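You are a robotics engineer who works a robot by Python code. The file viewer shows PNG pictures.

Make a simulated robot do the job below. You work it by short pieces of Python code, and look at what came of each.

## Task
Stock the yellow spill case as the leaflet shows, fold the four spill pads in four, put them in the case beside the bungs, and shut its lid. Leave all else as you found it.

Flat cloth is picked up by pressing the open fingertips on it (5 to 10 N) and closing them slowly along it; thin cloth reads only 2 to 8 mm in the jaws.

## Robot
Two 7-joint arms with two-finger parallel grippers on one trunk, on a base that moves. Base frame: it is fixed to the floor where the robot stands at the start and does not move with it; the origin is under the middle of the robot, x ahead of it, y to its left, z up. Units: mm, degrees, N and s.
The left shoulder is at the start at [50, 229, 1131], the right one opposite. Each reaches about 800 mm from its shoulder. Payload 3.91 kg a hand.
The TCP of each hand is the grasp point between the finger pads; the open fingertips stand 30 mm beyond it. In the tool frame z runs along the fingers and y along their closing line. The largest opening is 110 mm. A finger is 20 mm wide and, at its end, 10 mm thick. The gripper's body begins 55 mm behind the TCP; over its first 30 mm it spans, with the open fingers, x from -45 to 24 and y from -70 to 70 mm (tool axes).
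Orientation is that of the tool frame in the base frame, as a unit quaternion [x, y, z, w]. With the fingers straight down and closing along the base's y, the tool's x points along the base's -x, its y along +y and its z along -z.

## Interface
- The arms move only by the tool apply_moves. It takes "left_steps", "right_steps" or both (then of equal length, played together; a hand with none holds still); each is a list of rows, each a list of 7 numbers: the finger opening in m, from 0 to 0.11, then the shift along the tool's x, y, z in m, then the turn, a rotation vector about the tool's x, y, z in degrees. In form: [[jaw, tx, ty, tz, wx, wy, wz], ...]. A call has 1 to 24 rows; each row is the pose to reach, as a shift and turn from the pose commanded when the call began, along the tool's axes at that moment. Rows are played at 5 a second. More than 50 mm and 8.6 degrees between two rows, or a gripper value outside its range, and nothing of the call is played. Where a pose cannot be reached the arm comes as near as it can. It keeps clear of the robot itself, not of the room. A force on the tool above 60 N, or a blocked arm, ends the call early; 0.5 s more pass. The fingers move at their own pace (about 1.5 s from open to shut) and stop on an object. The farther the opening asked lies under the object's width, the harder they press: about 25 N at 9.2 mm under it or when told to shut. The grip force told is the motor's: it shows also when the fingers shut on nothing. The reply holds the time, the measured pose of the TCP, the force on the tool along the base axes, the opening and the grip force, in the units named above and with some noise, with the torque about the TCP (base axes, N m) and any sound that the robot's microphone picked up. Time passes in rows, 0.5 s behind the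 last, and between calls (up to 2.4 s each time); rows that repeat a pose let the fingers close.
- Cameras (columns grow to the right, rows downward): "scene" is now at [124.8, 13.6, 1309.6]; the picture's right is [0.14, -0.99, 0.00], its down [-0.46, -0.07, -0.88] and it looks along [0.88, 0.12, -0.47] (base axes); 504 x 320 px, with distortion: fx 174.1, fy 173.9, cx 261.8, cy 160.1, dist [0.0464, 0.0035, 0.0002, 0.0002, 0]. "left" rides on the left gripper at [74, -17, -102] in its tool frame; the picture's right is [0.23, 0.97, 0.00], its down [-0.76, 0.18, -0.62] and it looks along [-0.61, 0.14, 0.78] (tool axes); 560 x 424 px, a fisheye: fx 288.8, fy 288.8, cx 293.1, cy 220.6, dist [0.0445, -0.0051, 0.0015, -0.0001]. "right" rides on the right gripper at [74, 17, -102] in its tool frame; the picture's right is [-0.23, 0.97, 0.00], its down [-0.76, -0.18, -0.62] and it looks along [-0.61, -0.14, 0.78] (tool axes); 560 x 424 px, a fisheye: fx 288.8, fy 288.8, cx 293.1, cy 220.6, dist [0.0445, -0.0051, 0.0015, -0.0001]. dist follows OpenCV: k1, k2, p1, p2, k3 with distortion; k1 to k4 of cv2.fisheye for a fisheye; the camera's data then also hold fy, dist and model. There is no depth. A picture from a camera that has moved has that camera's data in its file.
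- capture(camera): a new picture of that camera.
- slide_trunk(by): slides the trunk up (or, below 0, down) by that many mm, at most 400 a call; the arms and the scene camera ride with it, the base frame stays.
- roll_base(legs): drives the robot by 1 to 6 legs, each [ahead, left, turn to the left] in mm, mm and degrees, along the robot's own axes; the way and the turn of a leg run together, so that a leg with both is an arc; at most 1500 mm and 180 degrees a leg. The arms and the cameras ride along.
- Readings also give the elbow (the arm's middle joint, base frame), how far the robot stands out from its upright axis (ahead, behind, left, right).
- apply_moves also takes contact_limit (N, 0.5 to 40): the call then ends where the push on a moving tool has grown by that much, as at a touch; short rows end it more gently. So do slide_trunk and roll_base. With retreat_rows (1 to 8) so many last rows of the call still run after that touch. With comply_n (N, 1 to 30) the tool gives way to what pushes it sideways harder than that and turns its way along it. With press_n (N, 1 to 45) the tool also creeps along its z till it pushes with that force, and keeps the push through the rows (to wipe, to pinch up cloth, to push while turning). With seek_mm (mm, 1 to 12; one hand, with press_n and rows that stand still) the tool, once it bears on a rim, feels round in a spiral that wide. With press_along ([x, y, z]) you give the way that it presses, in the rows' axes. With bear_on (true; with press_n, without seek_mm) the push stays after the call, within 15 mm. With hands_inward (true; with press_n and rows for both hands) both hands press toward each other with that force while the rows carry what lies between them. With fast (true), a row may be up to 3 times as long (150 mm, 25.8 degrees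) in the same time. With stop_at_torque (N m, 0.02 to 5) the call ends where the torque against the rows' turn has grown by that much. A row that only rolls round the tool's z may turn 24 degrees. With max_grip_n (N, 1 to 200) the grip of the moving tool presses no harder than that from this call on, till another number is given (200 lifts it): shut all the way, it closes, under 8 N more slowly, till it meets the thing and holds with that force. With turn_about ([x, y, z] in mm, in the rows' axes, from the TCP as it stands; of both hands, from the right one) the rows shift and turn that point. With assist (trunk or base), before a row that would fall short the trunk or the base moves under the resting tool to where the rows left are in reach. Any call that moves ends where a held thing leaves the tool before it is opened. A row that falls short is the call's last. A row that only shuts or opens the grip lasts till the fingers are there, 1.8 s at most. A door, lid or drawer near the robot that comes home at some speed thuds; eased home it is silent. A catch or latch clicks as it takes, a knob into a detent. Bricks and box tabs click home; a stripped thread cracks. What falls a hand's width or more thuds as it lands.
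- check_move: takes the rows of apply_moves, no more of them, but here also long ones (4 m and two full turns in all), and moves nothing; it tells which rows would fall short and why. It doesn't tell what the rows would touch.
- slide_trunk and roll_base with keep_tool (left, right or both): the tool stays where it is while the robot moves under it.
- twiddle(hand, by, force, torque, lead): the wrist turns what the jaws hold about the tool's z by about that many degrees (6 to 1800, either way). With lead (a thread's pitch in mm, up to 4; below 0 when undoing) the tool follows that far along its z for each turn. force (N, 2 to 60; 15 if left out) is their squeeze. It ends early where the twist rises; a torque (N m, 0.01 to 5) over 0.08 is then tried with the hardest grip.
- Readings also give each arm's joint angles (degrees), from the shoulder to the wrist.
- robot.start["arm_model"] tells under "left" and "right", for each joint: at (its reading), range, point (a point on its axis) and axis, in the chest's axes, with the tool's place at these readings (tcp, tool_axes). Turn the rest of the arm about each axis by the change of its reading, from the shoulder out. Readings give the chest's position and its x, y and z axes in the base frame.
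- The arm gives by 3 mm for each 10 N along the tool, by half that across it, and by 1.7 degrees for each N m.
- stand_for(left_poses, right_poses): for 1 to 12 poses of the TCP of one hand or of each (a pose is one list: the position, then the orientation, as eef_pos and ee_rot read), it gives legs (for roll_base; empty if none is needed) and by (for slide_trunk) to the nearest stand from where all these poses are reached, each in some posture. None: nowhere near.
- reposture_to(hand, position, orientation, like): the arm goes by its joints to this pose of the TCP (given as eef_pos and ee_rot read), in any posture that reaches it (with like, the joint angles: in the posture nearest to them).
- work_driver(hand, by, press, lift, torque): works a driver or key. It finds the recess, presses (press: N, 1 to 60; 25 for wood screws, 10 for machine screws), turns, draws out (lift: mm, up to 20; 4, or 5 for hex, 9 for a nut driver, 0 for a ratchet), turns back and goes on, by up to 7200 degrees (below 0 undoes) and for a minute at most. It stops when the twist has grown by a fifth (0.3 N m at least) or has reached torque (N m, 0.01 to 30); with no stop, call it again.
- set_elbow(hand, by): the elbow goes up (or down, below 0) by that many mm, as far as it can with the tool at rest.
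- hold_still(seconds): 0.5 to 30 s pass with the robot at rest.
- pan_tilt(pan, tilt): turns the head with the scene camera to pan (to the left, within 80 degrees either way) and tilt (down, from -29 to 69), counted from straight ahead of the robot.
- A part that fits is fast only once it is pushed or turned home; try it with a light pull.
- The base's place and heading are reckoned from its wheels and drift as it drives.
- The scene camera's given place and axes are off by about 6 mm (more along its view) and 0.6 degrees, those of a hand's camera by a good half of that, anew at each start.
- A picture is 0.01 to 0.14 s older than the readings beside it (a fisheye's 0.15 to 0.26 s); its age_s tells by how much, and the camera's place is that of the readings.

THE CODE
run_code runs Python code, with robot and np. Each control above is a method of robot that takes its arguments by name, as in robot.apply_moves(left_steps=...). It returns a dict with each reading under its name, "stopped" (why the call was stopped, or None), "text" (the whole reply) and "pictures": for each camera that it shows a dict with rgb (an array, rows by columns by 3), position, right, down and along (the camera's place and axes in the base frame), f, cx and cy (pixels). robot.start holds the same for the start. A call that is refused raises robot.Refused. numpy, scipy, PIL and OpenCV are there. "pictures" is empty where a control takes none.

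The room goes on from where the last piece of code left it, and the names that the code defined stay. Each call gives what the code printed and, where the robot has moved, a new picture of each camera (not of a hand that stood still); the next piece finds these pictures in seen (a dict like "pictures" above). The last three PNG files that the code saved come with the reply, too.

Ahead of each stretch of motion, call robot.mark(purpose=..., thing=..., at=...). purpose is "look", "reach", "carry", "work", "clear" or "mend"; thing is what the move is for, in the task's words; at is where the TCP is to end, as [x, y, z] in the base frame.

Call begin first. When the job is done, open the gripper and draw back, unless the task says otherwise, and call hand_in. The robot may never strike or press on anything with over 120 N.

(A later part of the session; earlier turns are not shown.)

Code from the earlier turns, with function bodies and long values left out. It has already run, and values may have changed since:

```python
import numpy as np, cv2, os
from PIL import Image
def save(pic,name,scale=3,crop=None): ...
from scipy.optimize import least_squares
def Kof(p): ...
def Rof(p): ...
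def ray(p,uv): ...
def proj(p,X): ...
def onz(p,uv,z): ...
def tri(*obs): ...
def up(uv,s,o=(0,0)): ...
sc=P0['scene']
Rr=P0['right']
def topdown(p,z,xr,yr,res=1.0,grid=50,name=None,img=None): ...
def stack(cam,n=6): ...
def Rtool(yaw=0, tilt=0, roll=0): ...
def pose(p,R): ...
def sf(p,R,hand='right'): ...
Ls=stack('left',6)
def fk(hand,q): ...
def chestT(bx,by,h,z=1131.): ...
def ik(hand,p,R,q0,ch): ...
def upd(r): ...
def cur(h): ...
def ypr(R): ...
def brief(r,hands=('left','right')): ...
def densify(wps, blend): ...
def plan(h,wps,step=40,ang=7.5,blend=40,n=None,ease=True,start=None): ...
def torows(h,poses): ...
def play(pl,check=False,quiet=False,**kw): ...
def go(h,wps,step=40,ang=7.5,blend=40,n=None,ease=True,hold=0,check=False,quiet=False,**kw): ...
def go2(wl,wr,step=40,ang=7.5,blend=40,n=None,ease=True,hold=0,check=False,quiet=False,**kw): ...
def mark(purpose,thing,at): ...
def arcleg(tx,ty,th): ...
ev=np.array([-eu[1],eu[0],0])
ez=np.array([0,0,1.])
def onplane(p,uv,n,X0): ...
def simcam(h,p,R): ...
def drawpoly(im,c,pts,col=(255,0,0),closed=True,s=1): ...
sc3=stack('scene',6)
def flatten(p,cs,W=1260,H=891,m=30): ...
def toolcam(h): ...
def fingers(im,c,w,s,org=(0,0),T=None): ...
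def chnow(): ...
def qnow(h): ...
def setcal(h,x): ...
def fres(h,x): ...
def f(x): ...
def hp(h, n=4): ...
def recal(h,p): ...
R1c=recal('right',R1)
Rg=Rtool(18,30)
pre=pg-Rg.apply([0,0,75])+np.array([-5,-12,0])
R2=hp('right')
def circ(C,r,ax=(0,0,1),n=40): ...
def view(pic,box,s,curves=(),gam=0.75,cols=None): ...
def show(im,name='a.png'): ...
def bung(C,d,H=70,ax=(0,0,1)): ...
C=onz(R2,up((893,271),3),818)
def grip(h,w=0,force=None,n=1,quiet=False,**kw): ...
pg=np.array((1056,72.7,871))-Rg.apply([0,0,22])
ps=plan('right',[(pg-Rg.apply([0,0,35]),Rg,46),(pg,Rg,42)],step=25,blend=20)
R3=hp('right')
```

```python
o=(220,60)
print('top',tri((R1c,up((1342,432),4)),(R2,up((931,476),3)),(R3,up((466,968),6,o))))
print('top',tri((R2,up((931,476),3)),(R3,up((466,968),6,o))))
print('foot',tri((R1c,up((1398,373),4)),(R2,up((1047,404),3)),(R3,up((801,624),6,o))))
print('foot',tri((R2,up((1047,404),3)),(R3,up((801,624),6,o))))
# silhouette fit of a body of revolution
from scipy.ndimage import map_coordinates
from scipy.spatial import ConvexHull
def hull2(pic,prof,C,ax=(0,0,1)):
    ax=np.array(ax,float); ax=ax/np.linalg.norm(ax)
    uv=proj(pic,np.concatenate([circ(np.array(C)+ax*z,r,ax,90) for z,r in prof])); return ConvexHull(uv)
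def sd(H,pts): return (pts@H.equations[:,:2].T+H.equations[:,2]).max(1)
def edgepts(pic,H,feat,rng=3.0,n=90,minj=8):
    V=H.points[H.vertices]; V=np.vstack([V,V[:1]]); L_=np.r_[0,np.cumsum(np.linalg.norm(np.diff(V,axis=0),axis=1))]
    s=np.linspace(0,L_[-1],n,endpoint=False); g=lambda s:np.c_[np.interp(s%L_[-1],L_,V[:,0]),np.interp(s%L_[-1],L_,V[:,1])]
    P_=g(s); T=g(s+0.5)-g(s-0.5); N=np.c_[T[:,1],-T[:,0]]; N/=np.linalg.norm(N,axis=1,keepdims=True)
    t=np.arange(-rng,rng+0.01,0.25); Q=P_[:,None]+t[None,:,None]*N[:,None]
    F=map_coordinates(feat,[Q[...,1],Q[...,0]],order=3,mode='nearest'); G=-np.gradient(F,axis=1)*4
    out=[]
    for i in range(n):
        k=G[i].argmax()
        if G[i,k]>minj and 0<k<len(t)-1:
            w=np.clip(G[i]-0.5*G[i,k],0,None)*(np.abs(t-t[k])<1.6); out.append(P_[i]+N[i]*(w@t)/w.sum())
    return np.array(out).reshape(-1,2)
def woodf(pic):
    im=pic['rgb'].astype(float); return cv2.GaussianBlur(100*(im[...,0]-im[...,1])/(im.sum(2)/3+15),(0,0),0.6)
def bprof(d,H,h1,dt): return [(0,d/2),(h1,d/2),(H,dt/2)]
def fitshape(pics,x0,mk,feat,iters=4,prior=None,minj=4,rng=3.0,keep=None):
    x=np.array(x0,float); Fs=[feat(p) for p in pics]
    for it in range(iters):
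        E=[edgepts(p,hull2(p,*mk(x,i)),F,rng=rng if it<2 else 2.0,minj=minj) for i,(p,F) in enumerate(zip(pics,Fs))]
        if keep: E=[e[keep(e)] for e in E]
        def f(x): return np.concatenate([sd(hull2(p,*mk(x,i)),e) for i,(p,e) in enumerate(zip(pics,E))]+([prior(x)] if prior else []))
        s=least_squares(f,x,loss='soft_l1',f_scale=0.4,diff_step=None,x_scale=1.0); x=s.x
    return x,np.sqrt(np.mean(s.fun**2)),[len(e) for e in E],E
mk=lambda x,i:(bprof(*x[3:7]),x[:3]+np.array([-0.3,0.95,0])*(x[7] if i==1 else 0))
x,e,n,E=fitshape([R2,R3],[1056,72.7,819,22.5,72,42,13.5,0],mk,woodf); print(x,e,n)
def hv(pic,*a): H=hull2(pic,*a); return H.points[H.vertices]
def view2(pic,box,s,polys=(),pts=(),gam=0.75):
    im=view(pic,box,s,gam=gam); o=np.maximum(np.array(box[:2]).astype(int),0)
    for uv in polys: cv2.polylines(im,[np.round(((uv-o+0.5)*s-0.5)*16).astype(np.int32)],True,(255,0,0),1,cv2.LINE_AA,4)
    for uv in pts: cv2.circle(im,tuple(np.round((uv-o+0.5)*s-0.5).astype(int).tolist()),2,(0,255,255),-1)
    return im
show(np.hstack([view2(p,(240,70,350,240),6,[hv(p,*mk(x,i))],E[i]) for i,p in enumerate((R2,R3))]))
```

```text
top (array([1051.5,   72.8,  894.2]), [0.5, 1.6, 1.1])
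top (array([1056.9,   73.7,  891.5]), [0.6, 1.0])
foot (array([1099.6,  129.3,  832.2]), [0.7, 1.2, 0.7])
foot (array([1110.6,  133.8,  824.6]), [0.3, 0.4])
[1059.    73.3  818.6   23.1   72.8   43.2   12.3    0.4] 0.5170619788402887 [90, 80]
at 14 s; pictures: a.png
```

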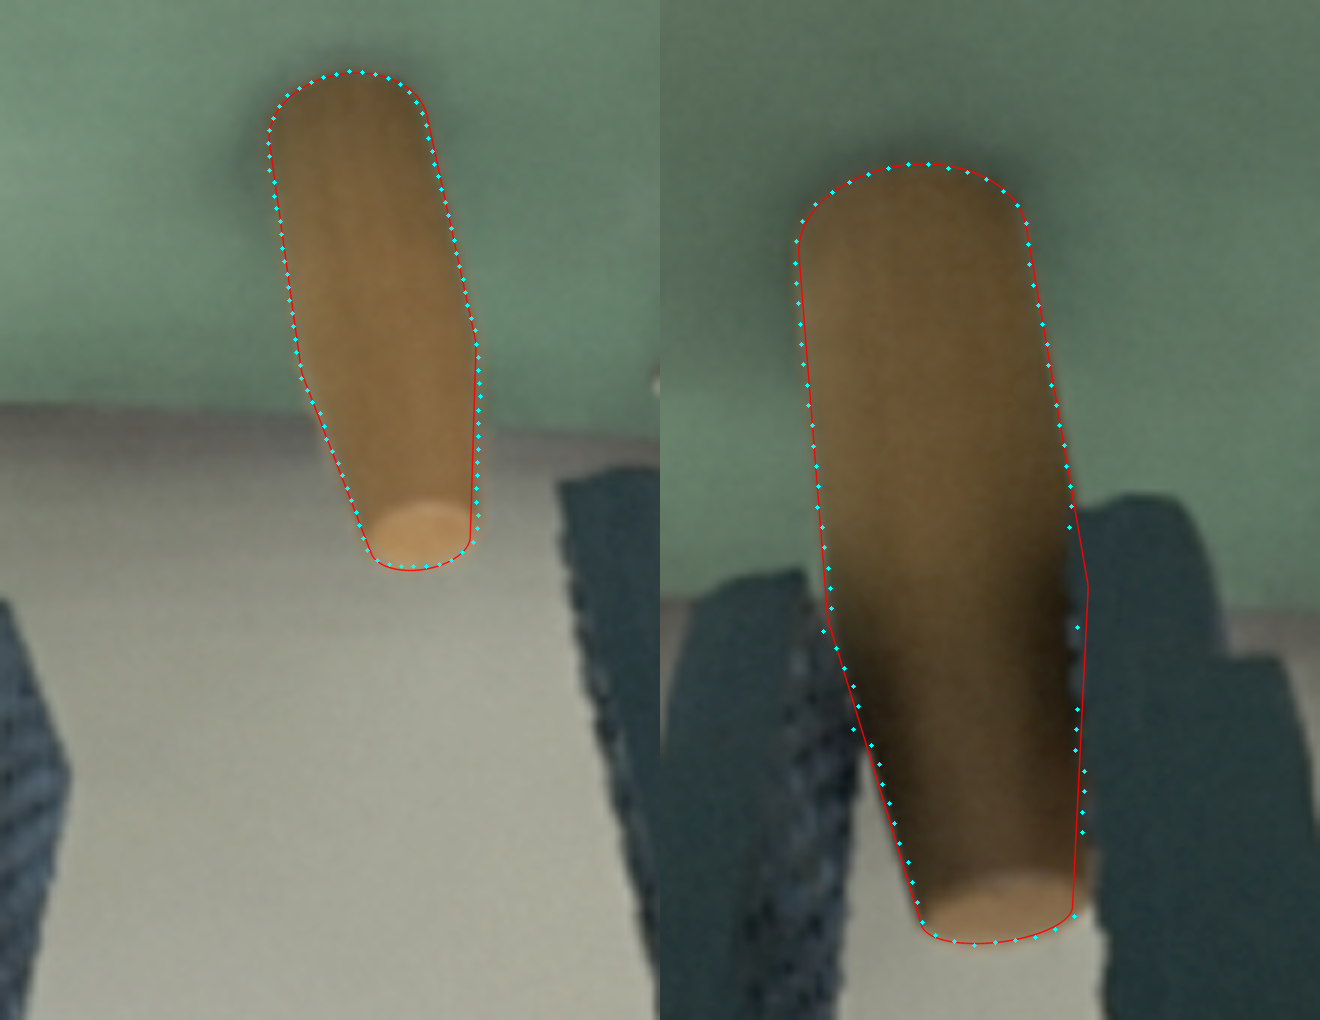

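```python
pT,RT,_=cur('right')
HOLD={'base':R3['R'].inv().apply(np.array([1058.5,73.6,818.8])-R3['tcp']),'ax':R3['R'].inv().apply(ez)}; print(HOLD)
def tcpfor(base,R): return np.array(base,float)-R.apply(HOLD['base'])
Rp=Rtool(10,30)
tgt=tcpfor((672,222,915),Rp); print(tgt)
wps=[(pT+np.array([-15,-15,70]),Rg),((900,-25,1030),Rtool(12,30)),((660,-10,1035),Rp),((630,150,1025),Rp),(tgt,Rp)]
for w in wps: print(ik('right',w[0],w[1],qnow('right'),chnow())[:3],ik('right',w[0],w[1],qnow('right'),chnow())[3][3])
go('right',wps,blend=[40,80,70,50],check=True)
```

```text
{'base': array([23.9,  0. , 69.3]), 'ax': array([-0.5, -0. , -0.9])}
[658.3 219.5 987. ]
(array([ 102. ,   56.2, -113.2,   59.5,  -91.1,   54.8, -152.2]), np.float64(0.0), np.float64(0.0)) [ 701.2 -154.8 1161.7]
(array([ 110.2,   84. , -100.3,  102.5, -107.4,   78.3, -133.2]), np.float64(0.0), np.float64(0.0)) [ 634.7 -286.2 1145.3]
(array([ 128.5,   88. , -105.3,  142. ,  -94.1,  101.3,  -99.1]), np.float64(25.6), np.float64(7.0)) [ 618.5 -303.4 1145.1]
(array([ 121.5,   46.7, -108.6,  136.9,  -98.6,   91.6,  -63.2]), np.float64(0.0), np.float64(0.0)) [ 687.5 -120.8 1243.6]
(array([ 112.2,   36.6, -110. ,  122.3, -105.9,   87.4,  -65.1]), np.float64(0.0), np.float64(0.0)) [ 696.4  -57.8 1222.6]
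19 rows; right hand would fall short: row 12, 13, 14, 15 (row 12: joint 4 at its end (1 is at the shoulder); short by 19.0 mm and 0.0 degrees; another posture of the arm reaches the last pose; with assist the robot looks for a place from which the rows are in reach)
at 14 s; pictures: scene
```

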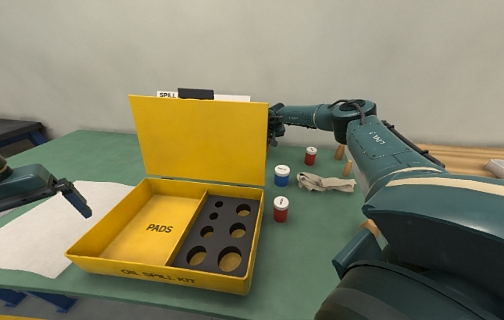

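```python
print('lid BR',tri((sc,up((865,538),6,(120,90))),(recal('right',Rr),up((1622,686),3))))
print(onplane(sc3,up((794,556),3),ez,(0,0,908)),onplane(sc3,up((805,308),3),ez,(0,0,1140)))
wps=[(pT+np.array([-15,-15,70]),Rg),((900,-25,1030),Rtool(15,30)),((700,-10,1060),Rtool(15,27)),((655,140,1030),Rtool(12,29)),(tgt,Rp)]
go('right',wps,blend=[40,80,60,50],check=True)
for p,R,j in plan('right',wps,blend=[40,80,60,50]):
    pts=p+R.apply([(x,y,z) for x in(-45,24) for y in (-58,58) for z in (-55,-110)]+[HOLD['base']+np.array([-10,0,0]),(-10,0,30)])
    # distance to the lid (a plate)
    A=np.array([738,88,905.]);Bv=np.array([72,-8,235.]); t=np.clip((pts-A)@Bv/(Bv@Bv),0,1); s_=np.clip((pts-A)@ev,0,400)
    print(p,np.linalg.norm(pts-(A+t[:,None]*Bv+s_[:,None]*ev),axis=1).min().round(),end=' | ')
```

```text
lid BR (array([717.8,  89.8, 904.6]), [0.1, 0.2])
[728.3  87.1 908. ] [ 813.4   80.5 1140. ]
18 rows; every row is in reach
[1040.4   63.9  912.7] 174.0 | [1029.1   54.2  948.8] 154.0 | [1004.3   38.1  974. ] 125.0 | [973.8  19.6 990.4] 95.0 | [ 942.6    2.  1006.4] 72.0 | [ 908.3  -10.9 1020.4] 59.0 | [ 871.5  -18.2 1031.6] 57.0 | [ 833.2  -19.7 1039.9] 50.0 | [ 794.5  -17.1 1045.8] 40.0 | [ 755.8  -14.1 1051.6] 59.0 | [ 718.8   -2.7 1055. ] 87.0 | [ 692.    25.2 1052.5] 74.0 | [ 678.6   61.3 1045.7] 63.0 | [ 667.5   98.2 1038.3] 69.0 | [ 659.2  135.2 1028.2] 77.0 | [ 656.5  171.2 1013. ] 78.0 | [657.7 205.7 994.5] 75.0 | [658.3 219.5 987. ] 73.0 |
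at 14 s; pictures: scene
```

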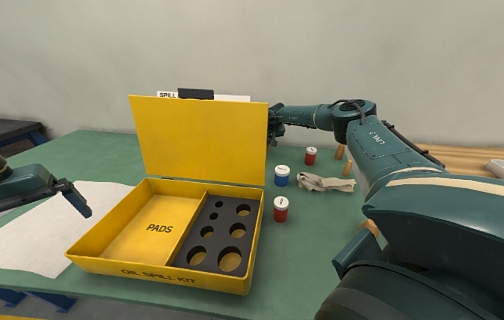

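```python
mark("carry","small bung to the rear small hole",tcpfor((686,231,822),Rp))
r=go('right',wps,blend=[40,80,60,50])
R4=hp('right'); sc4=stack('scene',4); save(R4,'a.png',3)
```

```text
t 17.9 stopped: None base [219.4, 62.5, 39.6] chest z 1129.8
  right [658.2, 220.4, 986.7] ypr [10.1 29.8  0.1] w 20.9 grip 16.4 F [-0.5, 0.2, -0.1] T [-0.02, -0.03, 0.01] 
    q [113.7, 36.0, -111.5, 122.1, -105.1, 85.9, -65.0] elb [694.0, -56.9, 1228.1]
  >> right joints allow a turn about the tool's z of: [250.0, -110.0]
at 18 s; pictures: scene, right, a.png
```

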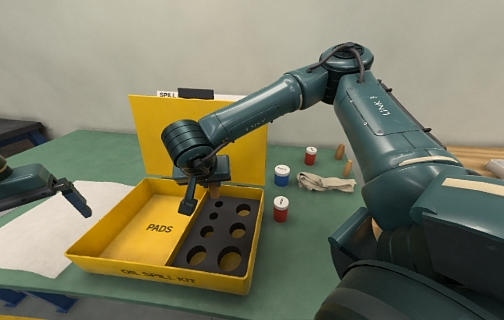

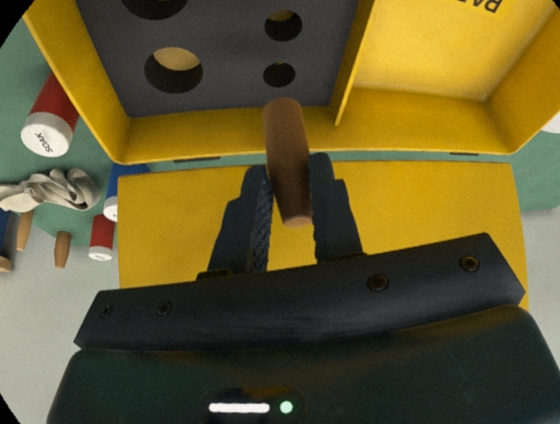

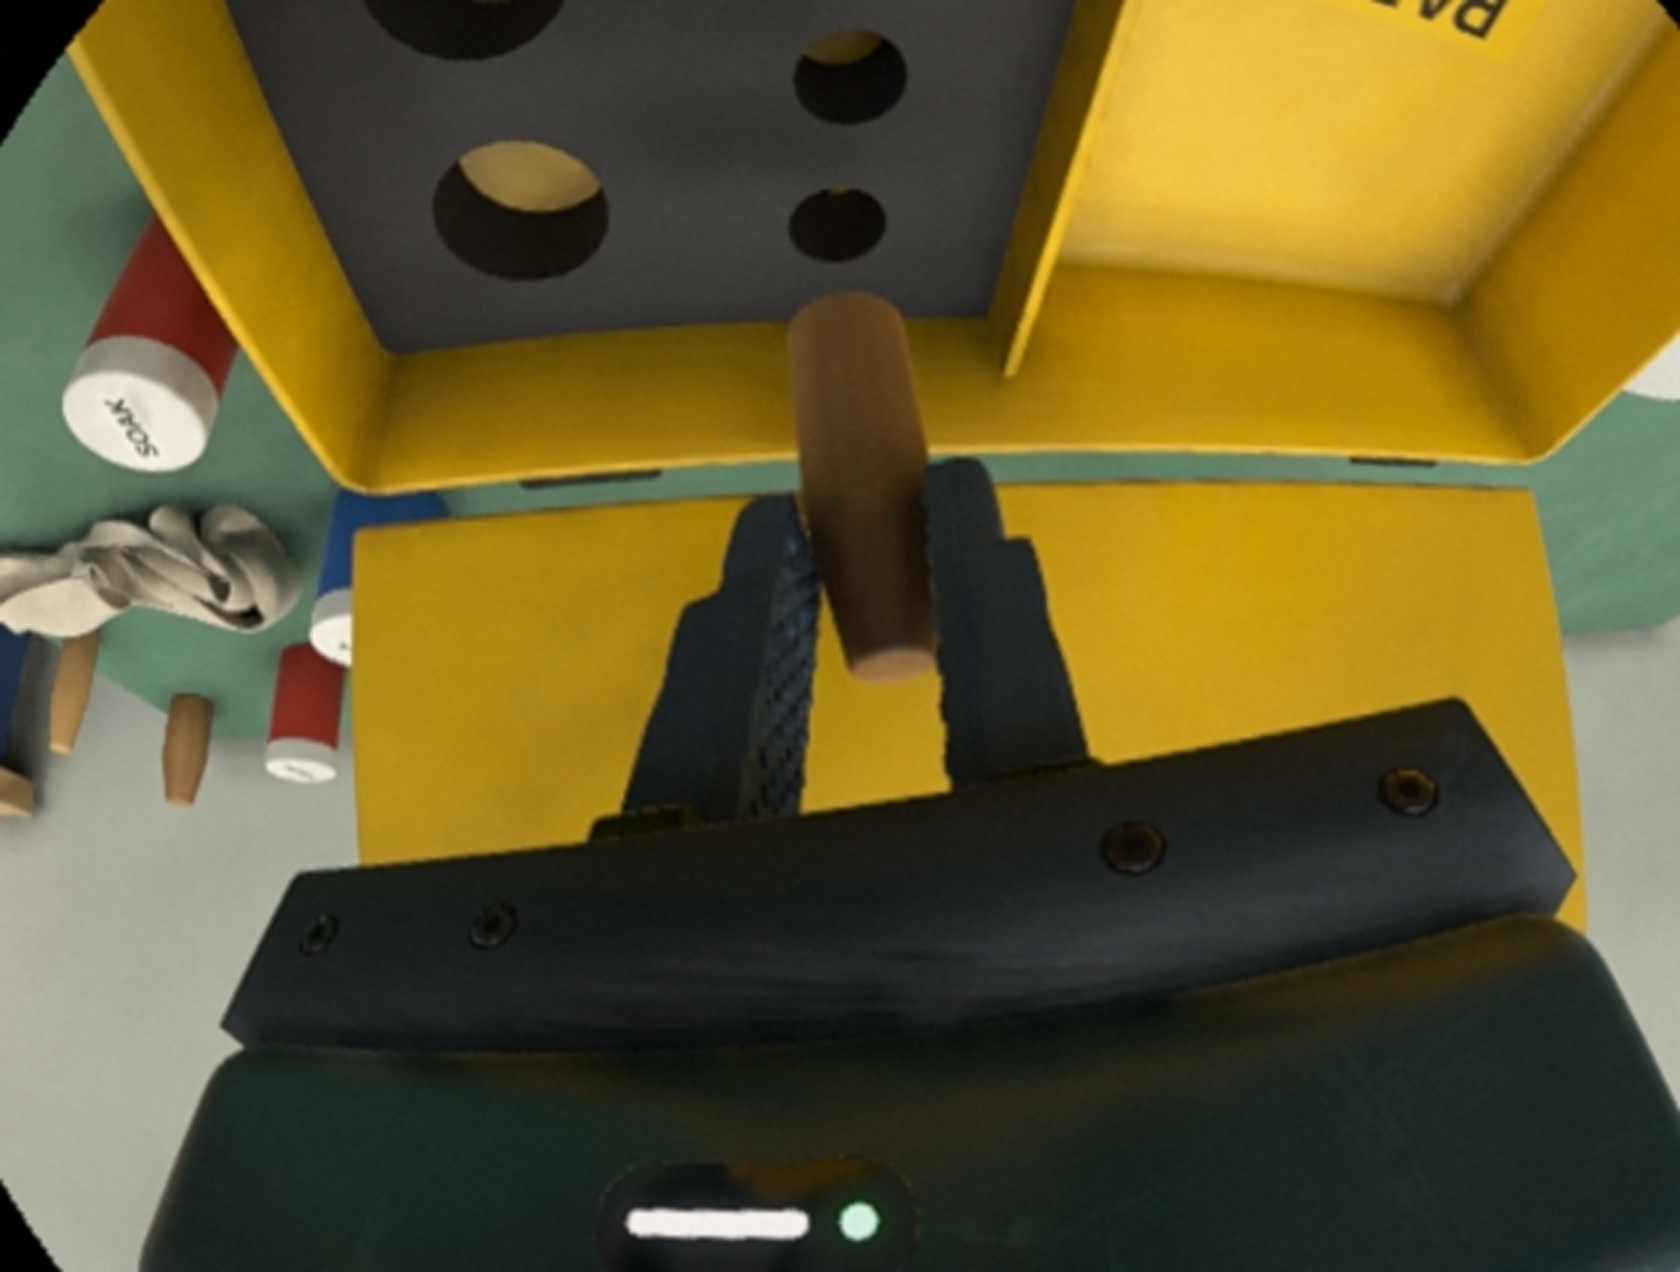

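```python
def holef(pic):
    im=pic['rgb'].astype(float); g=np.clip(im[...,2]-np.clip(im[...,0]-im[...,2],0,None),5,90); return cv2.GaussianBlur(-g,(0,0),0.5)
def fithole(pic,C,d,z,keep=None):
    x,e,n,E=fitshape([pic],[C[0],C[1],d],lambda x,i:([(0,x[2]/2)],(x[0],x[1],z)),holef,iters=4,minj=8,rng=5,keep=keep); return x,round(e,2),n[0]
for z in (856,860,864):
    print(z,[fithole(R4,onz(R4,up(uv,3),z),d,z) for uv,d in (((837,225),25),((850,77),25),((521,210),45))])
Lc=Ls
HN=['h4','h3','h2','h1','r3','r2','r1']
uvL=[(1003,765),(1053,684),(1117,576),(1205,420),(814,693),(875,541),(960,333)]; dd=[25,25,35,45,45,45,57]
for nm,uv,d in zip(HN,uvL,dd): print(nm,fithole(Ls,onz(Ls,up(uv,3),860),d,860))
print('rim corners',onz(R4,up((355,490),3),903),onz(R4,up((1545,462),3),903),'floor corner',onz(R4,up((1460,300),3),822))
```

```text
856 [(array([692.2, 225.5,  25.4]), np.float64(0.21), 90), (array([648.1, 230.7,  25.6]), np.float64(0.14), 90), (array([672.8, 146.7,  46. ]), np.float64(0.46), 89)]
860 [(array([689. , 225.3,  24.9]), np.float64(0.21), 90), (array([645.8, 230.4,  25. ]), np.float64(0.14), 90), (array([669.9, 148.2,  45. ]), np.float64(0.46), 89)]
864 [(array([685.7, 225.2,  24.3]), np.float64(0.21), 90), (array([643.5, 230.2,  24.4]), np.float64(0.14), 90), (array([667.1, 149.8,  44. ]), np.float64(0.46), 89)]
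h4 (array([679.9, 227.4,  24.6]), np.float64(0.13), 90)
h3 (array([636. , 232.7,  24.8]), np.float64(0.11), 90)
h2 (array([586.6, 238.1,  35.3]), np.float64(0.22), 90)
h1 (array([525.9, 245.4,  45.5]), np.float64(0.3), 90)
r3 (array([660.2, 147.8,  45.3]), np.float64(0.26), 90)
r2 (array([593. , 155.6,  45.4]), np.float64(0.23), 90)
r1 (array([519.9, 163.9,  58. ]), np.float64(0.45), 84)
rim corners [713.9  87.5 903. ] [756.8 476.  903. ] floor corner [757.7 477.8 822. ]
at 18 s; pictures: none, as the robot has not moved
```

```python
for z in (815,818,821,824):
    P_=onz(R4,up((540,212),3),z); print(z,np.linalg.norm(P_[:2]-np.array([669.9,148.2])).round(1))
Hh=np.array([689.0,225.3,860])
r=go('right',[(tcpfor(Hh+[-4,0,28],Rp),Rp),(tcpfor(Hh+[0,0,9],Rp),Rp)],step=22,blend=12)
R5=hp('right'); sc5=stack('scene',4)
B=R5['tcp']+R5['R'].apply(HOLD['base'])
show(view(R5,(120,20,380,180),6,[circ(Hh,12.5),circ(B,11.5)],cols=[(255,0,0),(0,255,0)]))
print(B,[fithole(R5,C_,d,860) for C_,d in (((645.8,230.4),25),((669.9,148.2),45))])
```

```text
815 35.1
818 32.7
821 30.3
824 28.0
t 19.0 stopped: None base [219.4, 62.5, 39.6] chest z 1129.8
  right [675.8, 223.2, 941.4] ypr [ 9.6 30.4  0. ] w 20.9 grip 16.0 F [-0.1, 0.2, -0.1] T [-0.02, 0.02, 0.03] 
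    q [108.3, 35.8, -115.4, 119.5, -112.6, 82.4, -63.8] elb [700.9, -50.0, 1204.1]
  >> right joints allow a turn about the tool's z of: [260.0, -110.0]
[690.  225.9 869.9] [(array([644.5, 230.5,  24.4]), np.float64(0.18), 90), (array([668.1, 150.3,  43.7]), np.float64(0.48), 90)]
at 19 s; pictures: scene, right, a.png
```

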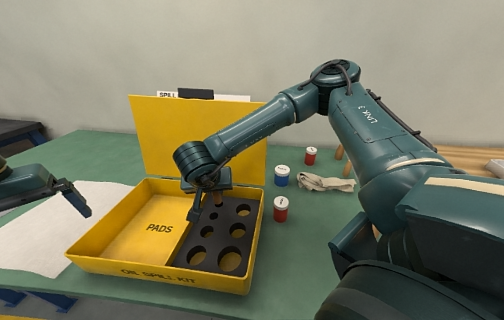

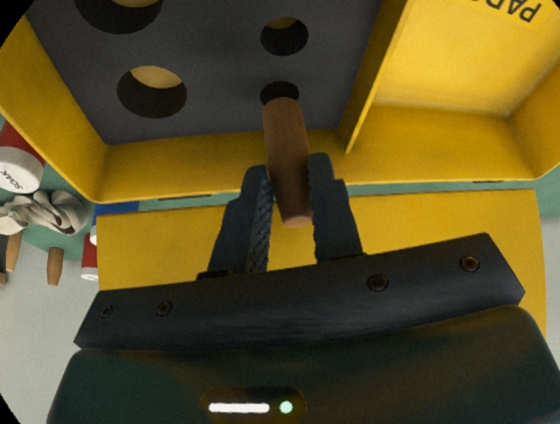

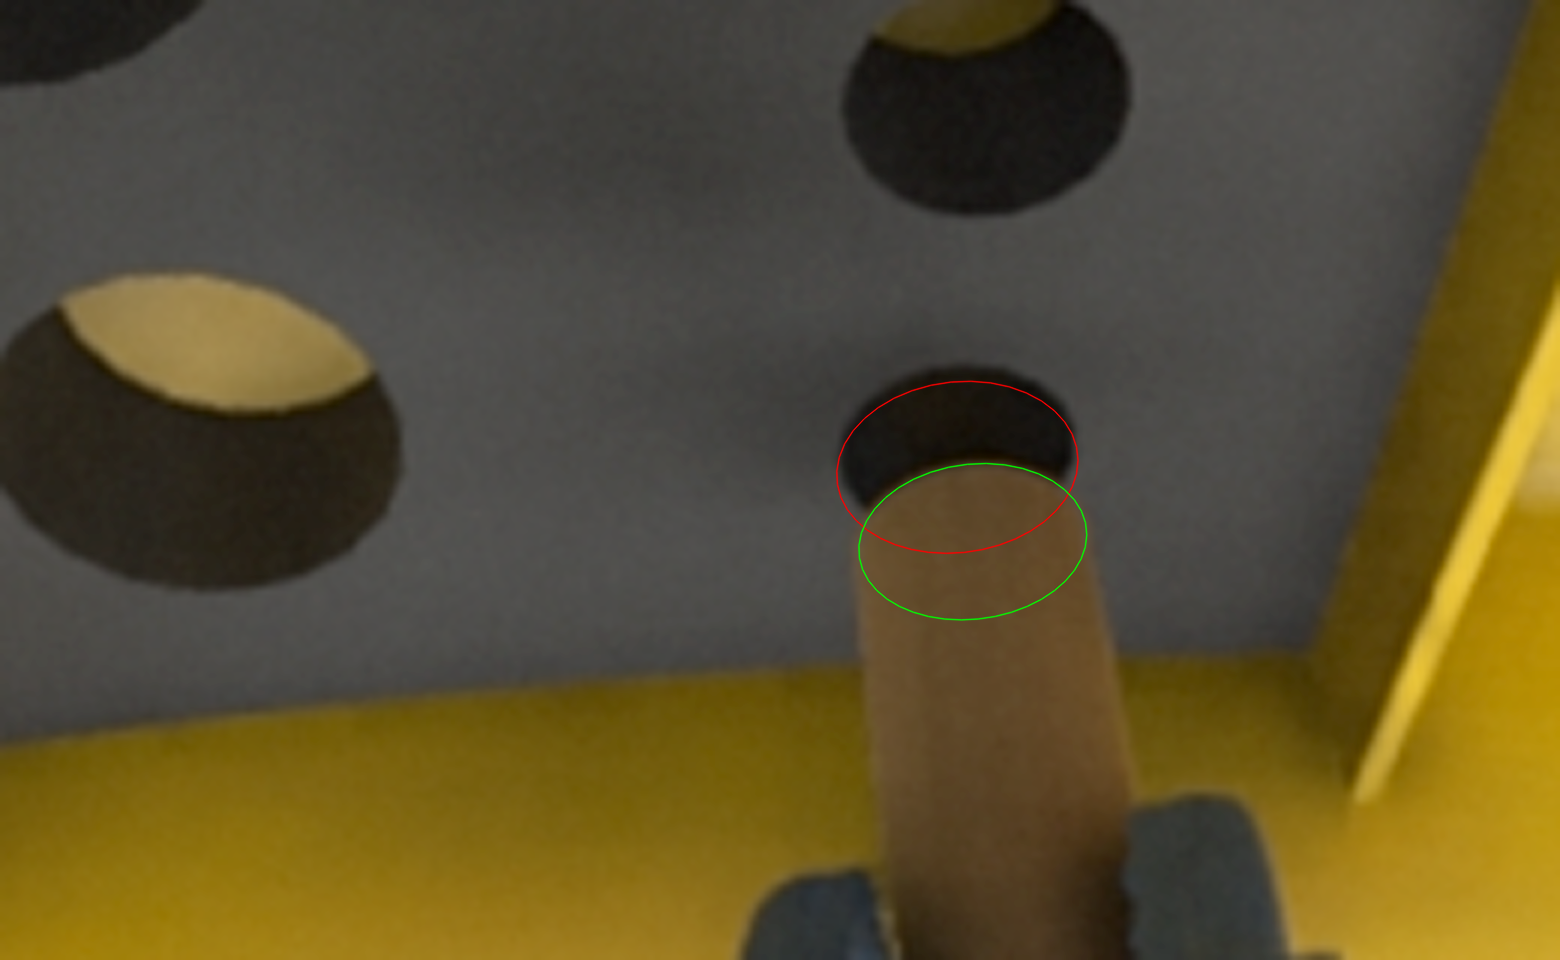

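```python
for z in (860,855,850,845,840):
    a=[fithole(p,onz(p,proj(p,np.r_[C_,860]),z),d*(1+(860-z)/170),z)[0] for C_,d in (((645.8,230.4),25),((669.0,149),44.5)) for p in (R4,R5)]
    b=fithole(R4,onz(R4,up((837,225),3),z),25,z)[0]
    fl=onz(R4,up((540,212),3),0); d_=ray(R4,up((540,212),3)); zs=np.arange(800,850,0.25); k=np.argmin([abs(np.linalg.norm(onz(R4,up((540,212),3),zz)[:2]-a[2][:2])-a[2][2]/2) for zz in zs])
    print(z,a,'h4',b,'floor z',zs[k])
o=(120,20)
print('divider top',tri((R4,up((1012,374),3)),(R5,up((1363,800),6,o))))
print('divider foot',tri((R4,up((990,319),3)),(R5,up((1313,652),6,o))))
show(np.vstack([view(R4,(80,60,560,220),3.3),view(R5,(80,60,560,220),3.3)]))
```

```text
860 [array([645.8, 230.4,  25. ]), array([644.5, 230.5,  24.4]), array([669.9, 148.2,  45. ]), array([668.1, 150.3,  43.7])] h4 [689.  225.3  24.9] floor z 831.0
855 [array([648.7, 230.8,  25.7]), array([647.7, 230.8,  25.4]), array([673.5, 146.3,  46.2]), array([672.2, 147.6,  45.3])] h4 [693.1 225.5  25.6] floor z 825.0
850 [array([651.6, 231.1,  26.4]), array([650.9, 231.1,  26.3]), array([677.1, 144.3,  47.5]), array([676.3, 144.9,  46.9])] h4 [697.2 225.7  26.2] floor z 819.25
845 [array([654.5, 231.4,  27.1]), array([654.2, 231.4,  27.2]), array([680.7, 142.3,  48.7]), array([680.4, 142.2,  48.6])] h4 [701.3 225.9  26.9] floor z 813.5
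840 [array([657.4, 231.7,  27.8]), array([657.4, 231.7,  28.1]), array([684.2, 140.4,  50. ]), array([684.5, 139.5,  50.2])] h4 [705.4 226.1  27.6] floor z 807.75
divider top (array([742.2, 273.5, 870.7]), [0.6, 0.7])
divider foot (array([749.3, 273.3, 840.3]), [0.2, 0.2])
at 19 s; pictures: a.png
```

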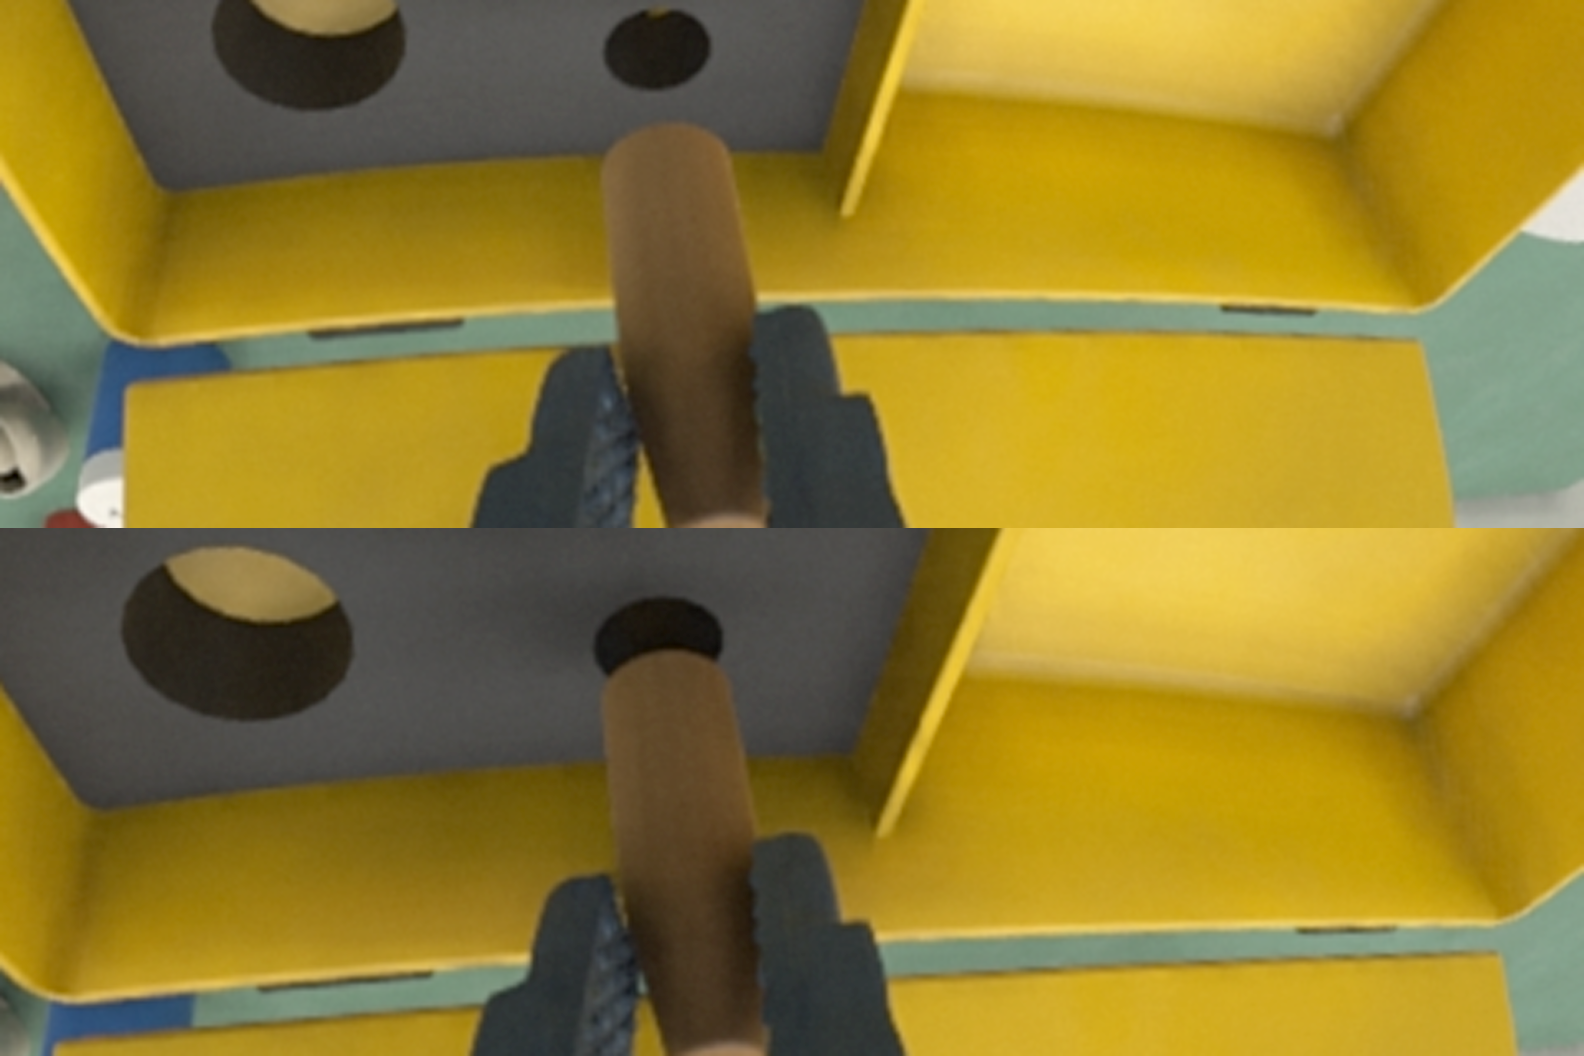

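```python
R5b=hp('right'); print(R5['tcp'],R5b['tcp'],ypr(R5['R']),ypr(R5b['R']))
for z in (850,845):
    print([fithole(p,onz(p,proj(p,np.r_[C_,860]),z),d*(1+(860-z)/170),z)[0] for C_,d in (((645.8,230.4),25),((669.0,149),44.5)) for p in (R4,R5,R5b)])
for z in (860,855,850,845,840):
    a=np.array([fithole(Ls,onz(Ls,up(uv,3),z),d*(1102-z)/242,z)[0] for uv,d in zip(uvL,dd)])
    uvS=[(657,611),(641,648),(620,694),(590,767),(731,629),(713,691),(689,776)]
    b=np.array([onz(sc3,up(uv,3),z) for uv in uvS])
    print(z,'left cam: h1-h4',np.linalg.norm(a[0,:2]-a[3,:2]).round(1),'h3-r3',np.linalg.norm(a[1,:2]-a[4,:2]).round(1),'d',a[:,2],' scene: h1-h4',np.linalg.norm(b[0,:2]-b[3,:2]).round(1),'h3-r3',np.linalg.norm(b[1,:2]-b[4,:2]).round(1),b[0],b[3])
show(view(stack('scene',6),(170,150,270,250),10))
```

```text
[675.6 223.5 941.8] [675.6 223.5 941.8] [ 9.7 30.5 -0.1] [ 9.7 30.5 -0.1]
[array([651.6, 231.1,  26.4]), array([650.9, 231.1,  26.3]), array([650.9, 231.1,  26.3]), array([677.1, 144.3,  47.5]), array([676.3, 144.9,  46.9]), array([676.3, 145. ,  46.9])]
[array([654.5, 231.4,  27.1]), array([654.2, 231.4,  27.2]), array([654.1, 231.4,  27.2]), array([680.7, 142.3,  48.7]), array([680.4, 142.2,  48.6]), array([680.4, 142.3,  48.6])]
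860 left cam: h1-h4 155.1 h3-r3 88.3 d [24.6 24.8 35.3 45.5 45.3 45.4 58. ]  scene: h1-h4 157.4 h3-r3 88.6 [692.  229.9 860. ] [535.5 246.3 860. ]
855 left cam: h1-h4 158.3 h3-r3 90.1 d [25.1 25.3 36.1 46.4 46.2 46.3 59.2]  scene: h1-h4 159.2 h3-r3 89.6 [696.2 231.6 855. ] [537.9 248.2 855. ]
850 left cam: h1-h4 161.5 h3-r3 91.9 d [25.6 25.8 36.8 47.3 47.2 47.2 60.4]  scene: h1-h4 161.0 h3-r3 90.7 [700.3 233.3 850. ] [540.2 250.  850. ]
845 left cam: h1-h4 164.7 h3-r3 93.8 d [26.1 26.3 37.5 48.3 48.1 48.2 61.6]  scene: h1-h4 162.8 h3-r3 91.7 [704.5 235.  845. ] [542.6 251.9 845. ]
840 left cam: h1-h4 167.9 h3-r3 95.6 d [26.6 26.8 38.2 49.2 49.  49.1 62.8]  scene: h1-h4 164.6 h3-r3 92.7 [708.6 236.6 840. ] [544.9 253.8 840. ]
at 19 s; pictures: a.png
```

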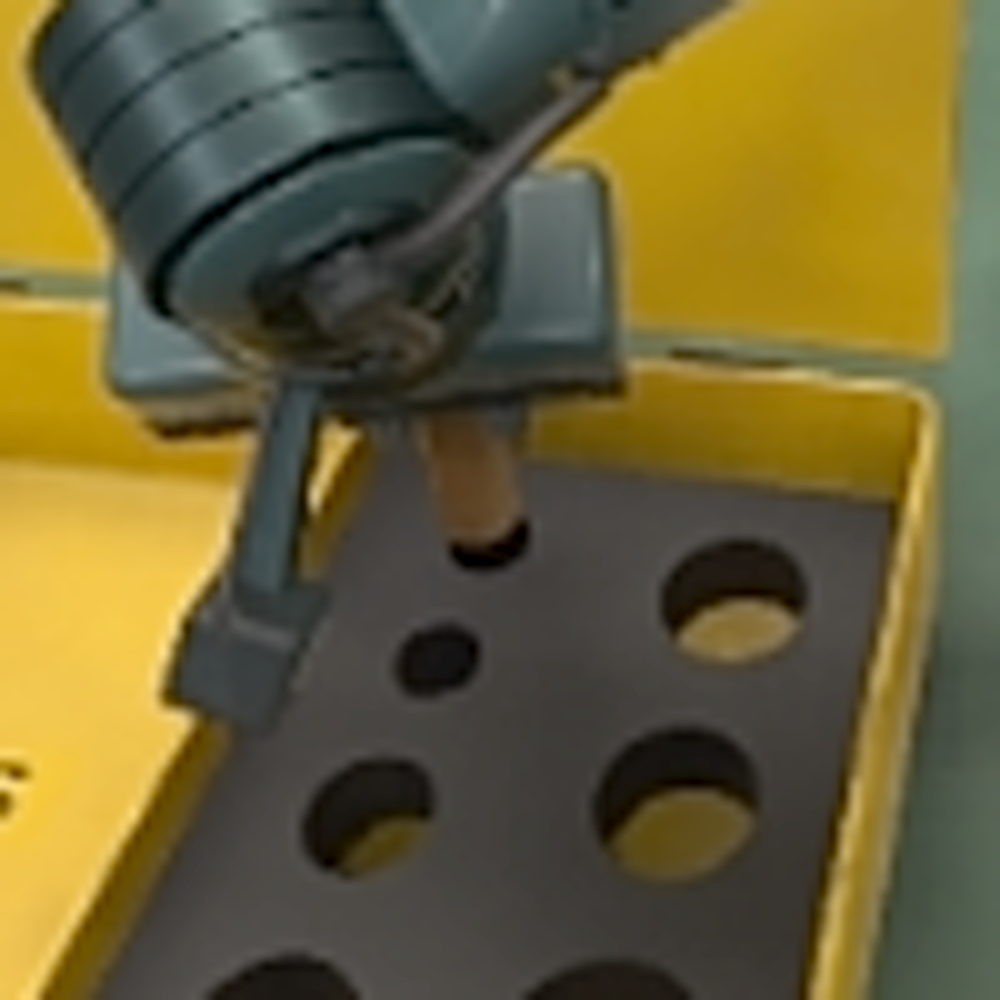

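```python
def fitholeD(pic,C,d,z,keep=None):
    x,e,n,E=fitshape([pic],[C[0],C[1]],lambda x,i:([(0,d/2)],(x[0],x[1],z)),holef,iters=4,minj=8,rng=4,keep=keep); return np.r_[x,z],round(e,2),n[0]
ZF=846.5
Hh,e,n=fitholeD(R5b,onz(R5b,(279.3,94.5),ZF),26.9,ZF,keep=lambda e:e[:,1]<96); print(Hh,e,n)
# refit the foot of the held bung in this picture
x,e,n,E=fitshape([R5b],[0,0],lambda x,i:(bprof(23.1,72.8,43,13),R5b['tcp']+R5b['R'].apply(HOLD['base'])+[x[0],x[1],0]),woodf,keep=lambda e:e[:,1]<130); print(x,e,n)
HOLD['base']=HOLD['base']+R5b['R'].inv().apply([x[0],x[1],0])
ps=plan('right',[(tcpfor(Hh+[0,0,12],Rp),Rp),(tcpfor(Hh+[0,0,-10],Rp),Rp)],step=4.5,blend=6,ease=False)
r=play({'right':ps},contact_limit=3)
R6=hp('right'); B=R6['tcp']+R6['R'].apply(HOLD['base']); print(B)
show(view(R6,(200,30,380,240),6,[circ(Hh,13.5),circ(B,11.5)],cols=[(255,0,0),(0,255,0)]))
```

```text
[699.5 225.8 846.5] 0.18 47
[-1.5 -0.3] 0.4355676021605204 [27]
t 20.7 stopped: stopped in row 6 (right hand): the force on the tool changed by as much as was asked; the commanded pose now lies on the row's line, as far along as the tool got base [219.4, 62.5, 39.6] chest z 1129.7
  right [687.1, 223.4, 927.6] ypr [10.2 29.9  0. ] w 20.9 grip 16.4 F [-0.4, 0.1, 0.8] T [-0.01, -0.02, 0.02] 
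    q [106.6, 36.7, -116.4, 117.8, -114.5, 80.3, -65.7] elb [703.1, -53.9, 1194.9]
  >> right joints allow a turn about the tool's z of: [260.0, -110.0]
  >> stopped in row 6 (right hand): the force on the tool changed by as much as was asked; the commanded pose now lies on the row's line, as far along as the tool got
[699.2 225.9 856.1]
at 21 s; pictures: scene, right, a.png
```

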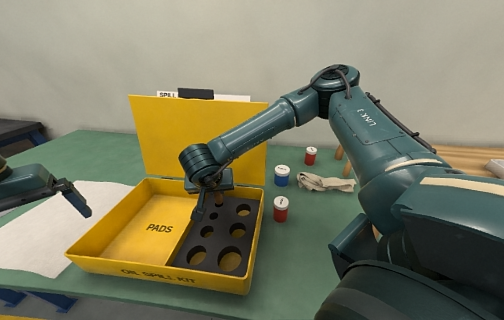

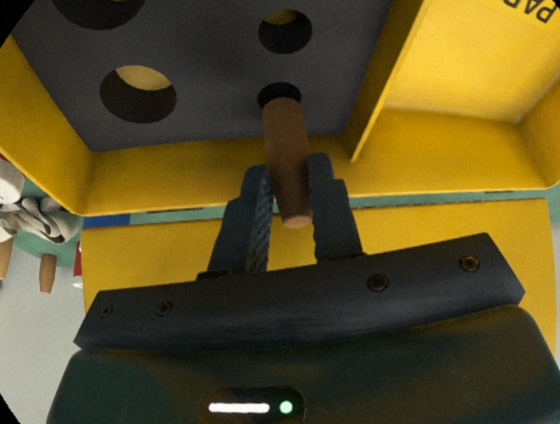

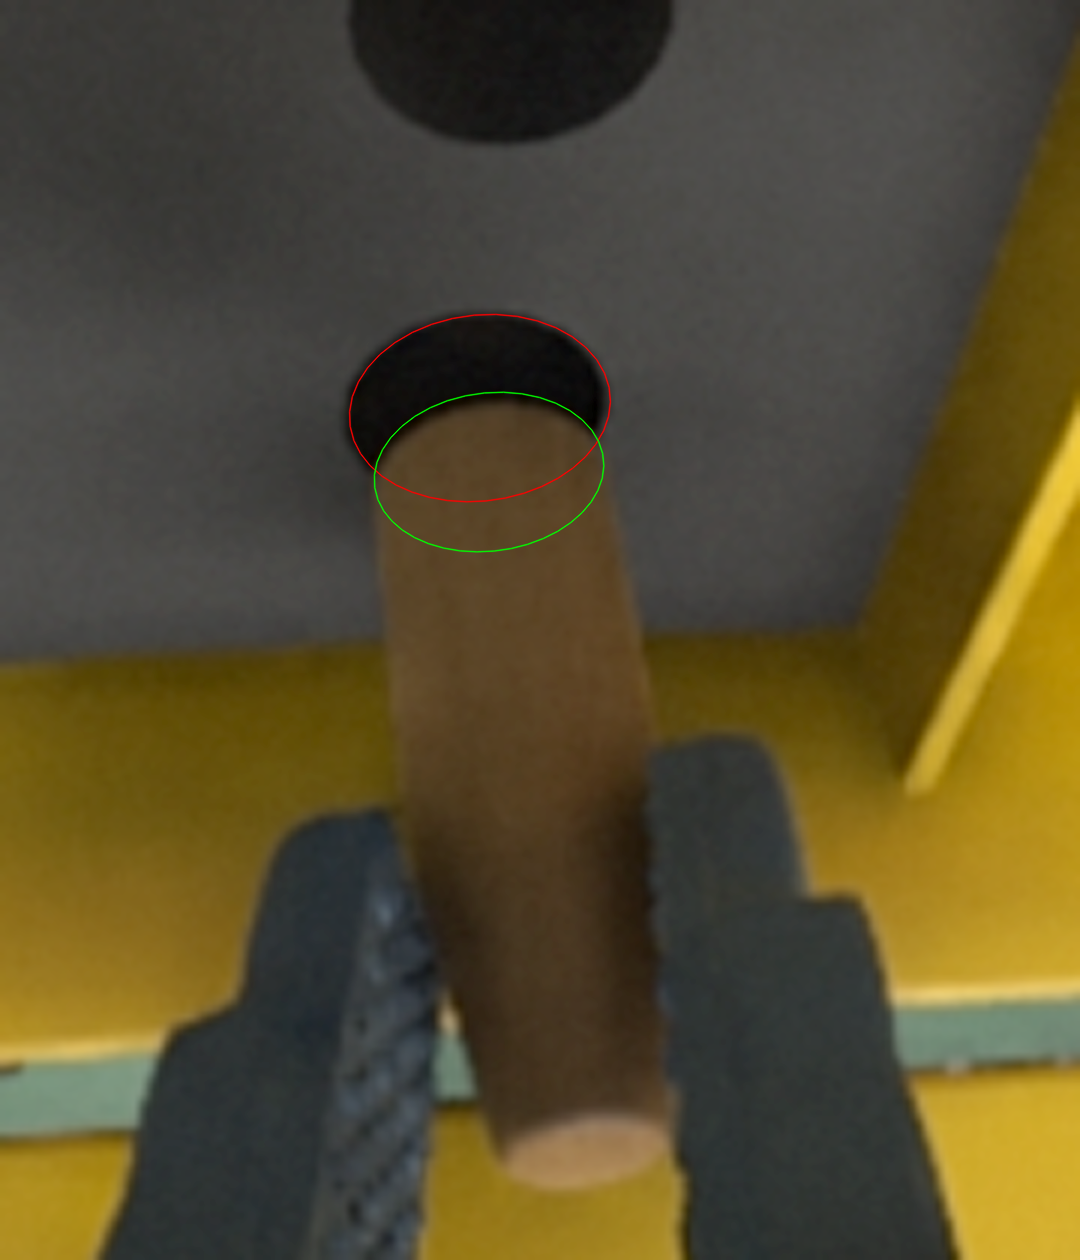

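```python
R6=hp('right',6); B=R6['tcp']+R6['R'].apply(HOLD['base']); z=B[2]
x,e,n,E=fitshape([R6],[B[0],B[1],23],lambda x,i:(bprof(x[2],72.8,43,13),(x[0],x[1],z)),woodf,keep=lambda e:e[:,1]<125); print('bung',x,e,n)
Bm=np.r_[x[:2],z]
print('h4',fithole(R6,onz(R6,(279.3,97),z),25,z,keep=lambda e:e[:,1]<99))
for zz in (z,850,845):
  print(zz,[fithole(p,onz(p,proj(p,np.r_[C_,860]),zz),d*(1+(860-zz)/170),zz)[0] for C_,d in (((645.8,230.4),25),((669.0,149),44.5)) for p in (R4,R5b,R6)])
print([ (p['tcp'],ypr(p['R'])) for p in (R4,R5b,R6)])
```

```text
bung [699.5 225.8  23.5] 0.3674238889789485 [24]
h4 (array([690.1, 225. ,  25.2]), np.float64(0.12), 47)
856.0798447528607 [array([648.1, 230.7,  25.5]), array([647. , 230.7,  25.1]), array([646.4, 230.1,  25.3]), array([672.7, 146.7,  45.9]), array([671.3, 148.2,  44.9]), array([671. , 147.1,  45.3])]
850 [array([651.6, 231.1,  26.4]), array([650.9, 231.1,  26.3]), array([650.2, 230.6,  26.5]), array([677.1, 144.3,  47.5]), array([676.3, 145. ,  46.9]), array([675.9, 143.5,  47.5])]
845 [array([654.5, 231.4,  27.1]), array([654.1, 231.4,  27.2]), array([653.2, 230.9,  27.5]), array([680.7, 142.3,  48.7]), array([680.4, 142.3,  48.6]), array([680. , 140.5,  49.4])]
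[(array([657.9, 221. , 987.3]), array([10.1, 29.9,  0.1])), (array([675.6, 223.5, 941.8]), array([ 9.7, 30.5, -0.1])), (array([686.9, 223.6, 928.1]), array([10.1, 30. ,  0. ]))]
at 21 s; pictures: none, as the robot has not moved
```

```python
ZF=856.1
HOLD['base']=R6['R'].inv().apply(Bm-R6['tcp'])
def align(pic,Hguess,d,db,feat=woodf,prof=None,vmax=None):
    B=pic['tcp']+pic['R'].apply(HOLD['base']); v=proj(pic,B)[1]
    x,e,n,E=fitshape([pic],[B[0],B[1]],lambda x,i:(prof or bprof(db,72.8,43,13),(x[0],x[1],B[2])),feat,keep=lambda e:e[:,1]<v+12)
    Bm=np.r_[x,B[2]]; Hb=hull2(pic,prof or bprof(db,72.8,43,13),Bm)
    Hm,e2,n2=fitholeD(pic,Hguess,d,Hguess[2],keep=lambda e:sd(Hb,e)>1.5)
    print('foot',Bm,round(e,2),n,'hole',Hm,e2,n2,'shift',Hm-Bm); return Bm,Hm
p,R,_=cur('right')
r=play({'right':[(p+[-2,0,2.5],R,0),(p+[-7,-0.6,3.5],R,0),(p+[-9.4,-0.8,3],R,0)]})
R7=hp('right',6); Bm,Hm=align(R7,np.array([690.1,225,ZF]),25.2,23.5)
show(view(R7,(230,60,340,150),10,[circ(Hm,12.6),circ(Bm,11.7)],cols=[(255,0,0),(0,255,0)]))
```

```text
t 21.7 stopped: None base [219.4, 62.5, 39.6] chest z 1129.8
  right [677.6, 222.6, 931.3] ypr [10.2 29.9  0. ] w 20.9 grip 16.6 F [-0.1, 0.2, 0.0] T [-0.02, 0.03, 0.02] 
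    q [106.9, 36.2, -115.9, 119.2, -113.9, 81.4, -64.2] elb [702.0, -50.8, 1198.2]
  >> right joints allow a turn about the tool's z of: [260.0, -110.0]
foot [690.1 225.4 859.6] 0.46 [22] hole [690.1 225.9 856.1] 0.17 49 shift [ 0.   0.6 -3.5]
at 22 s; pictures: scene, right, a.png
```

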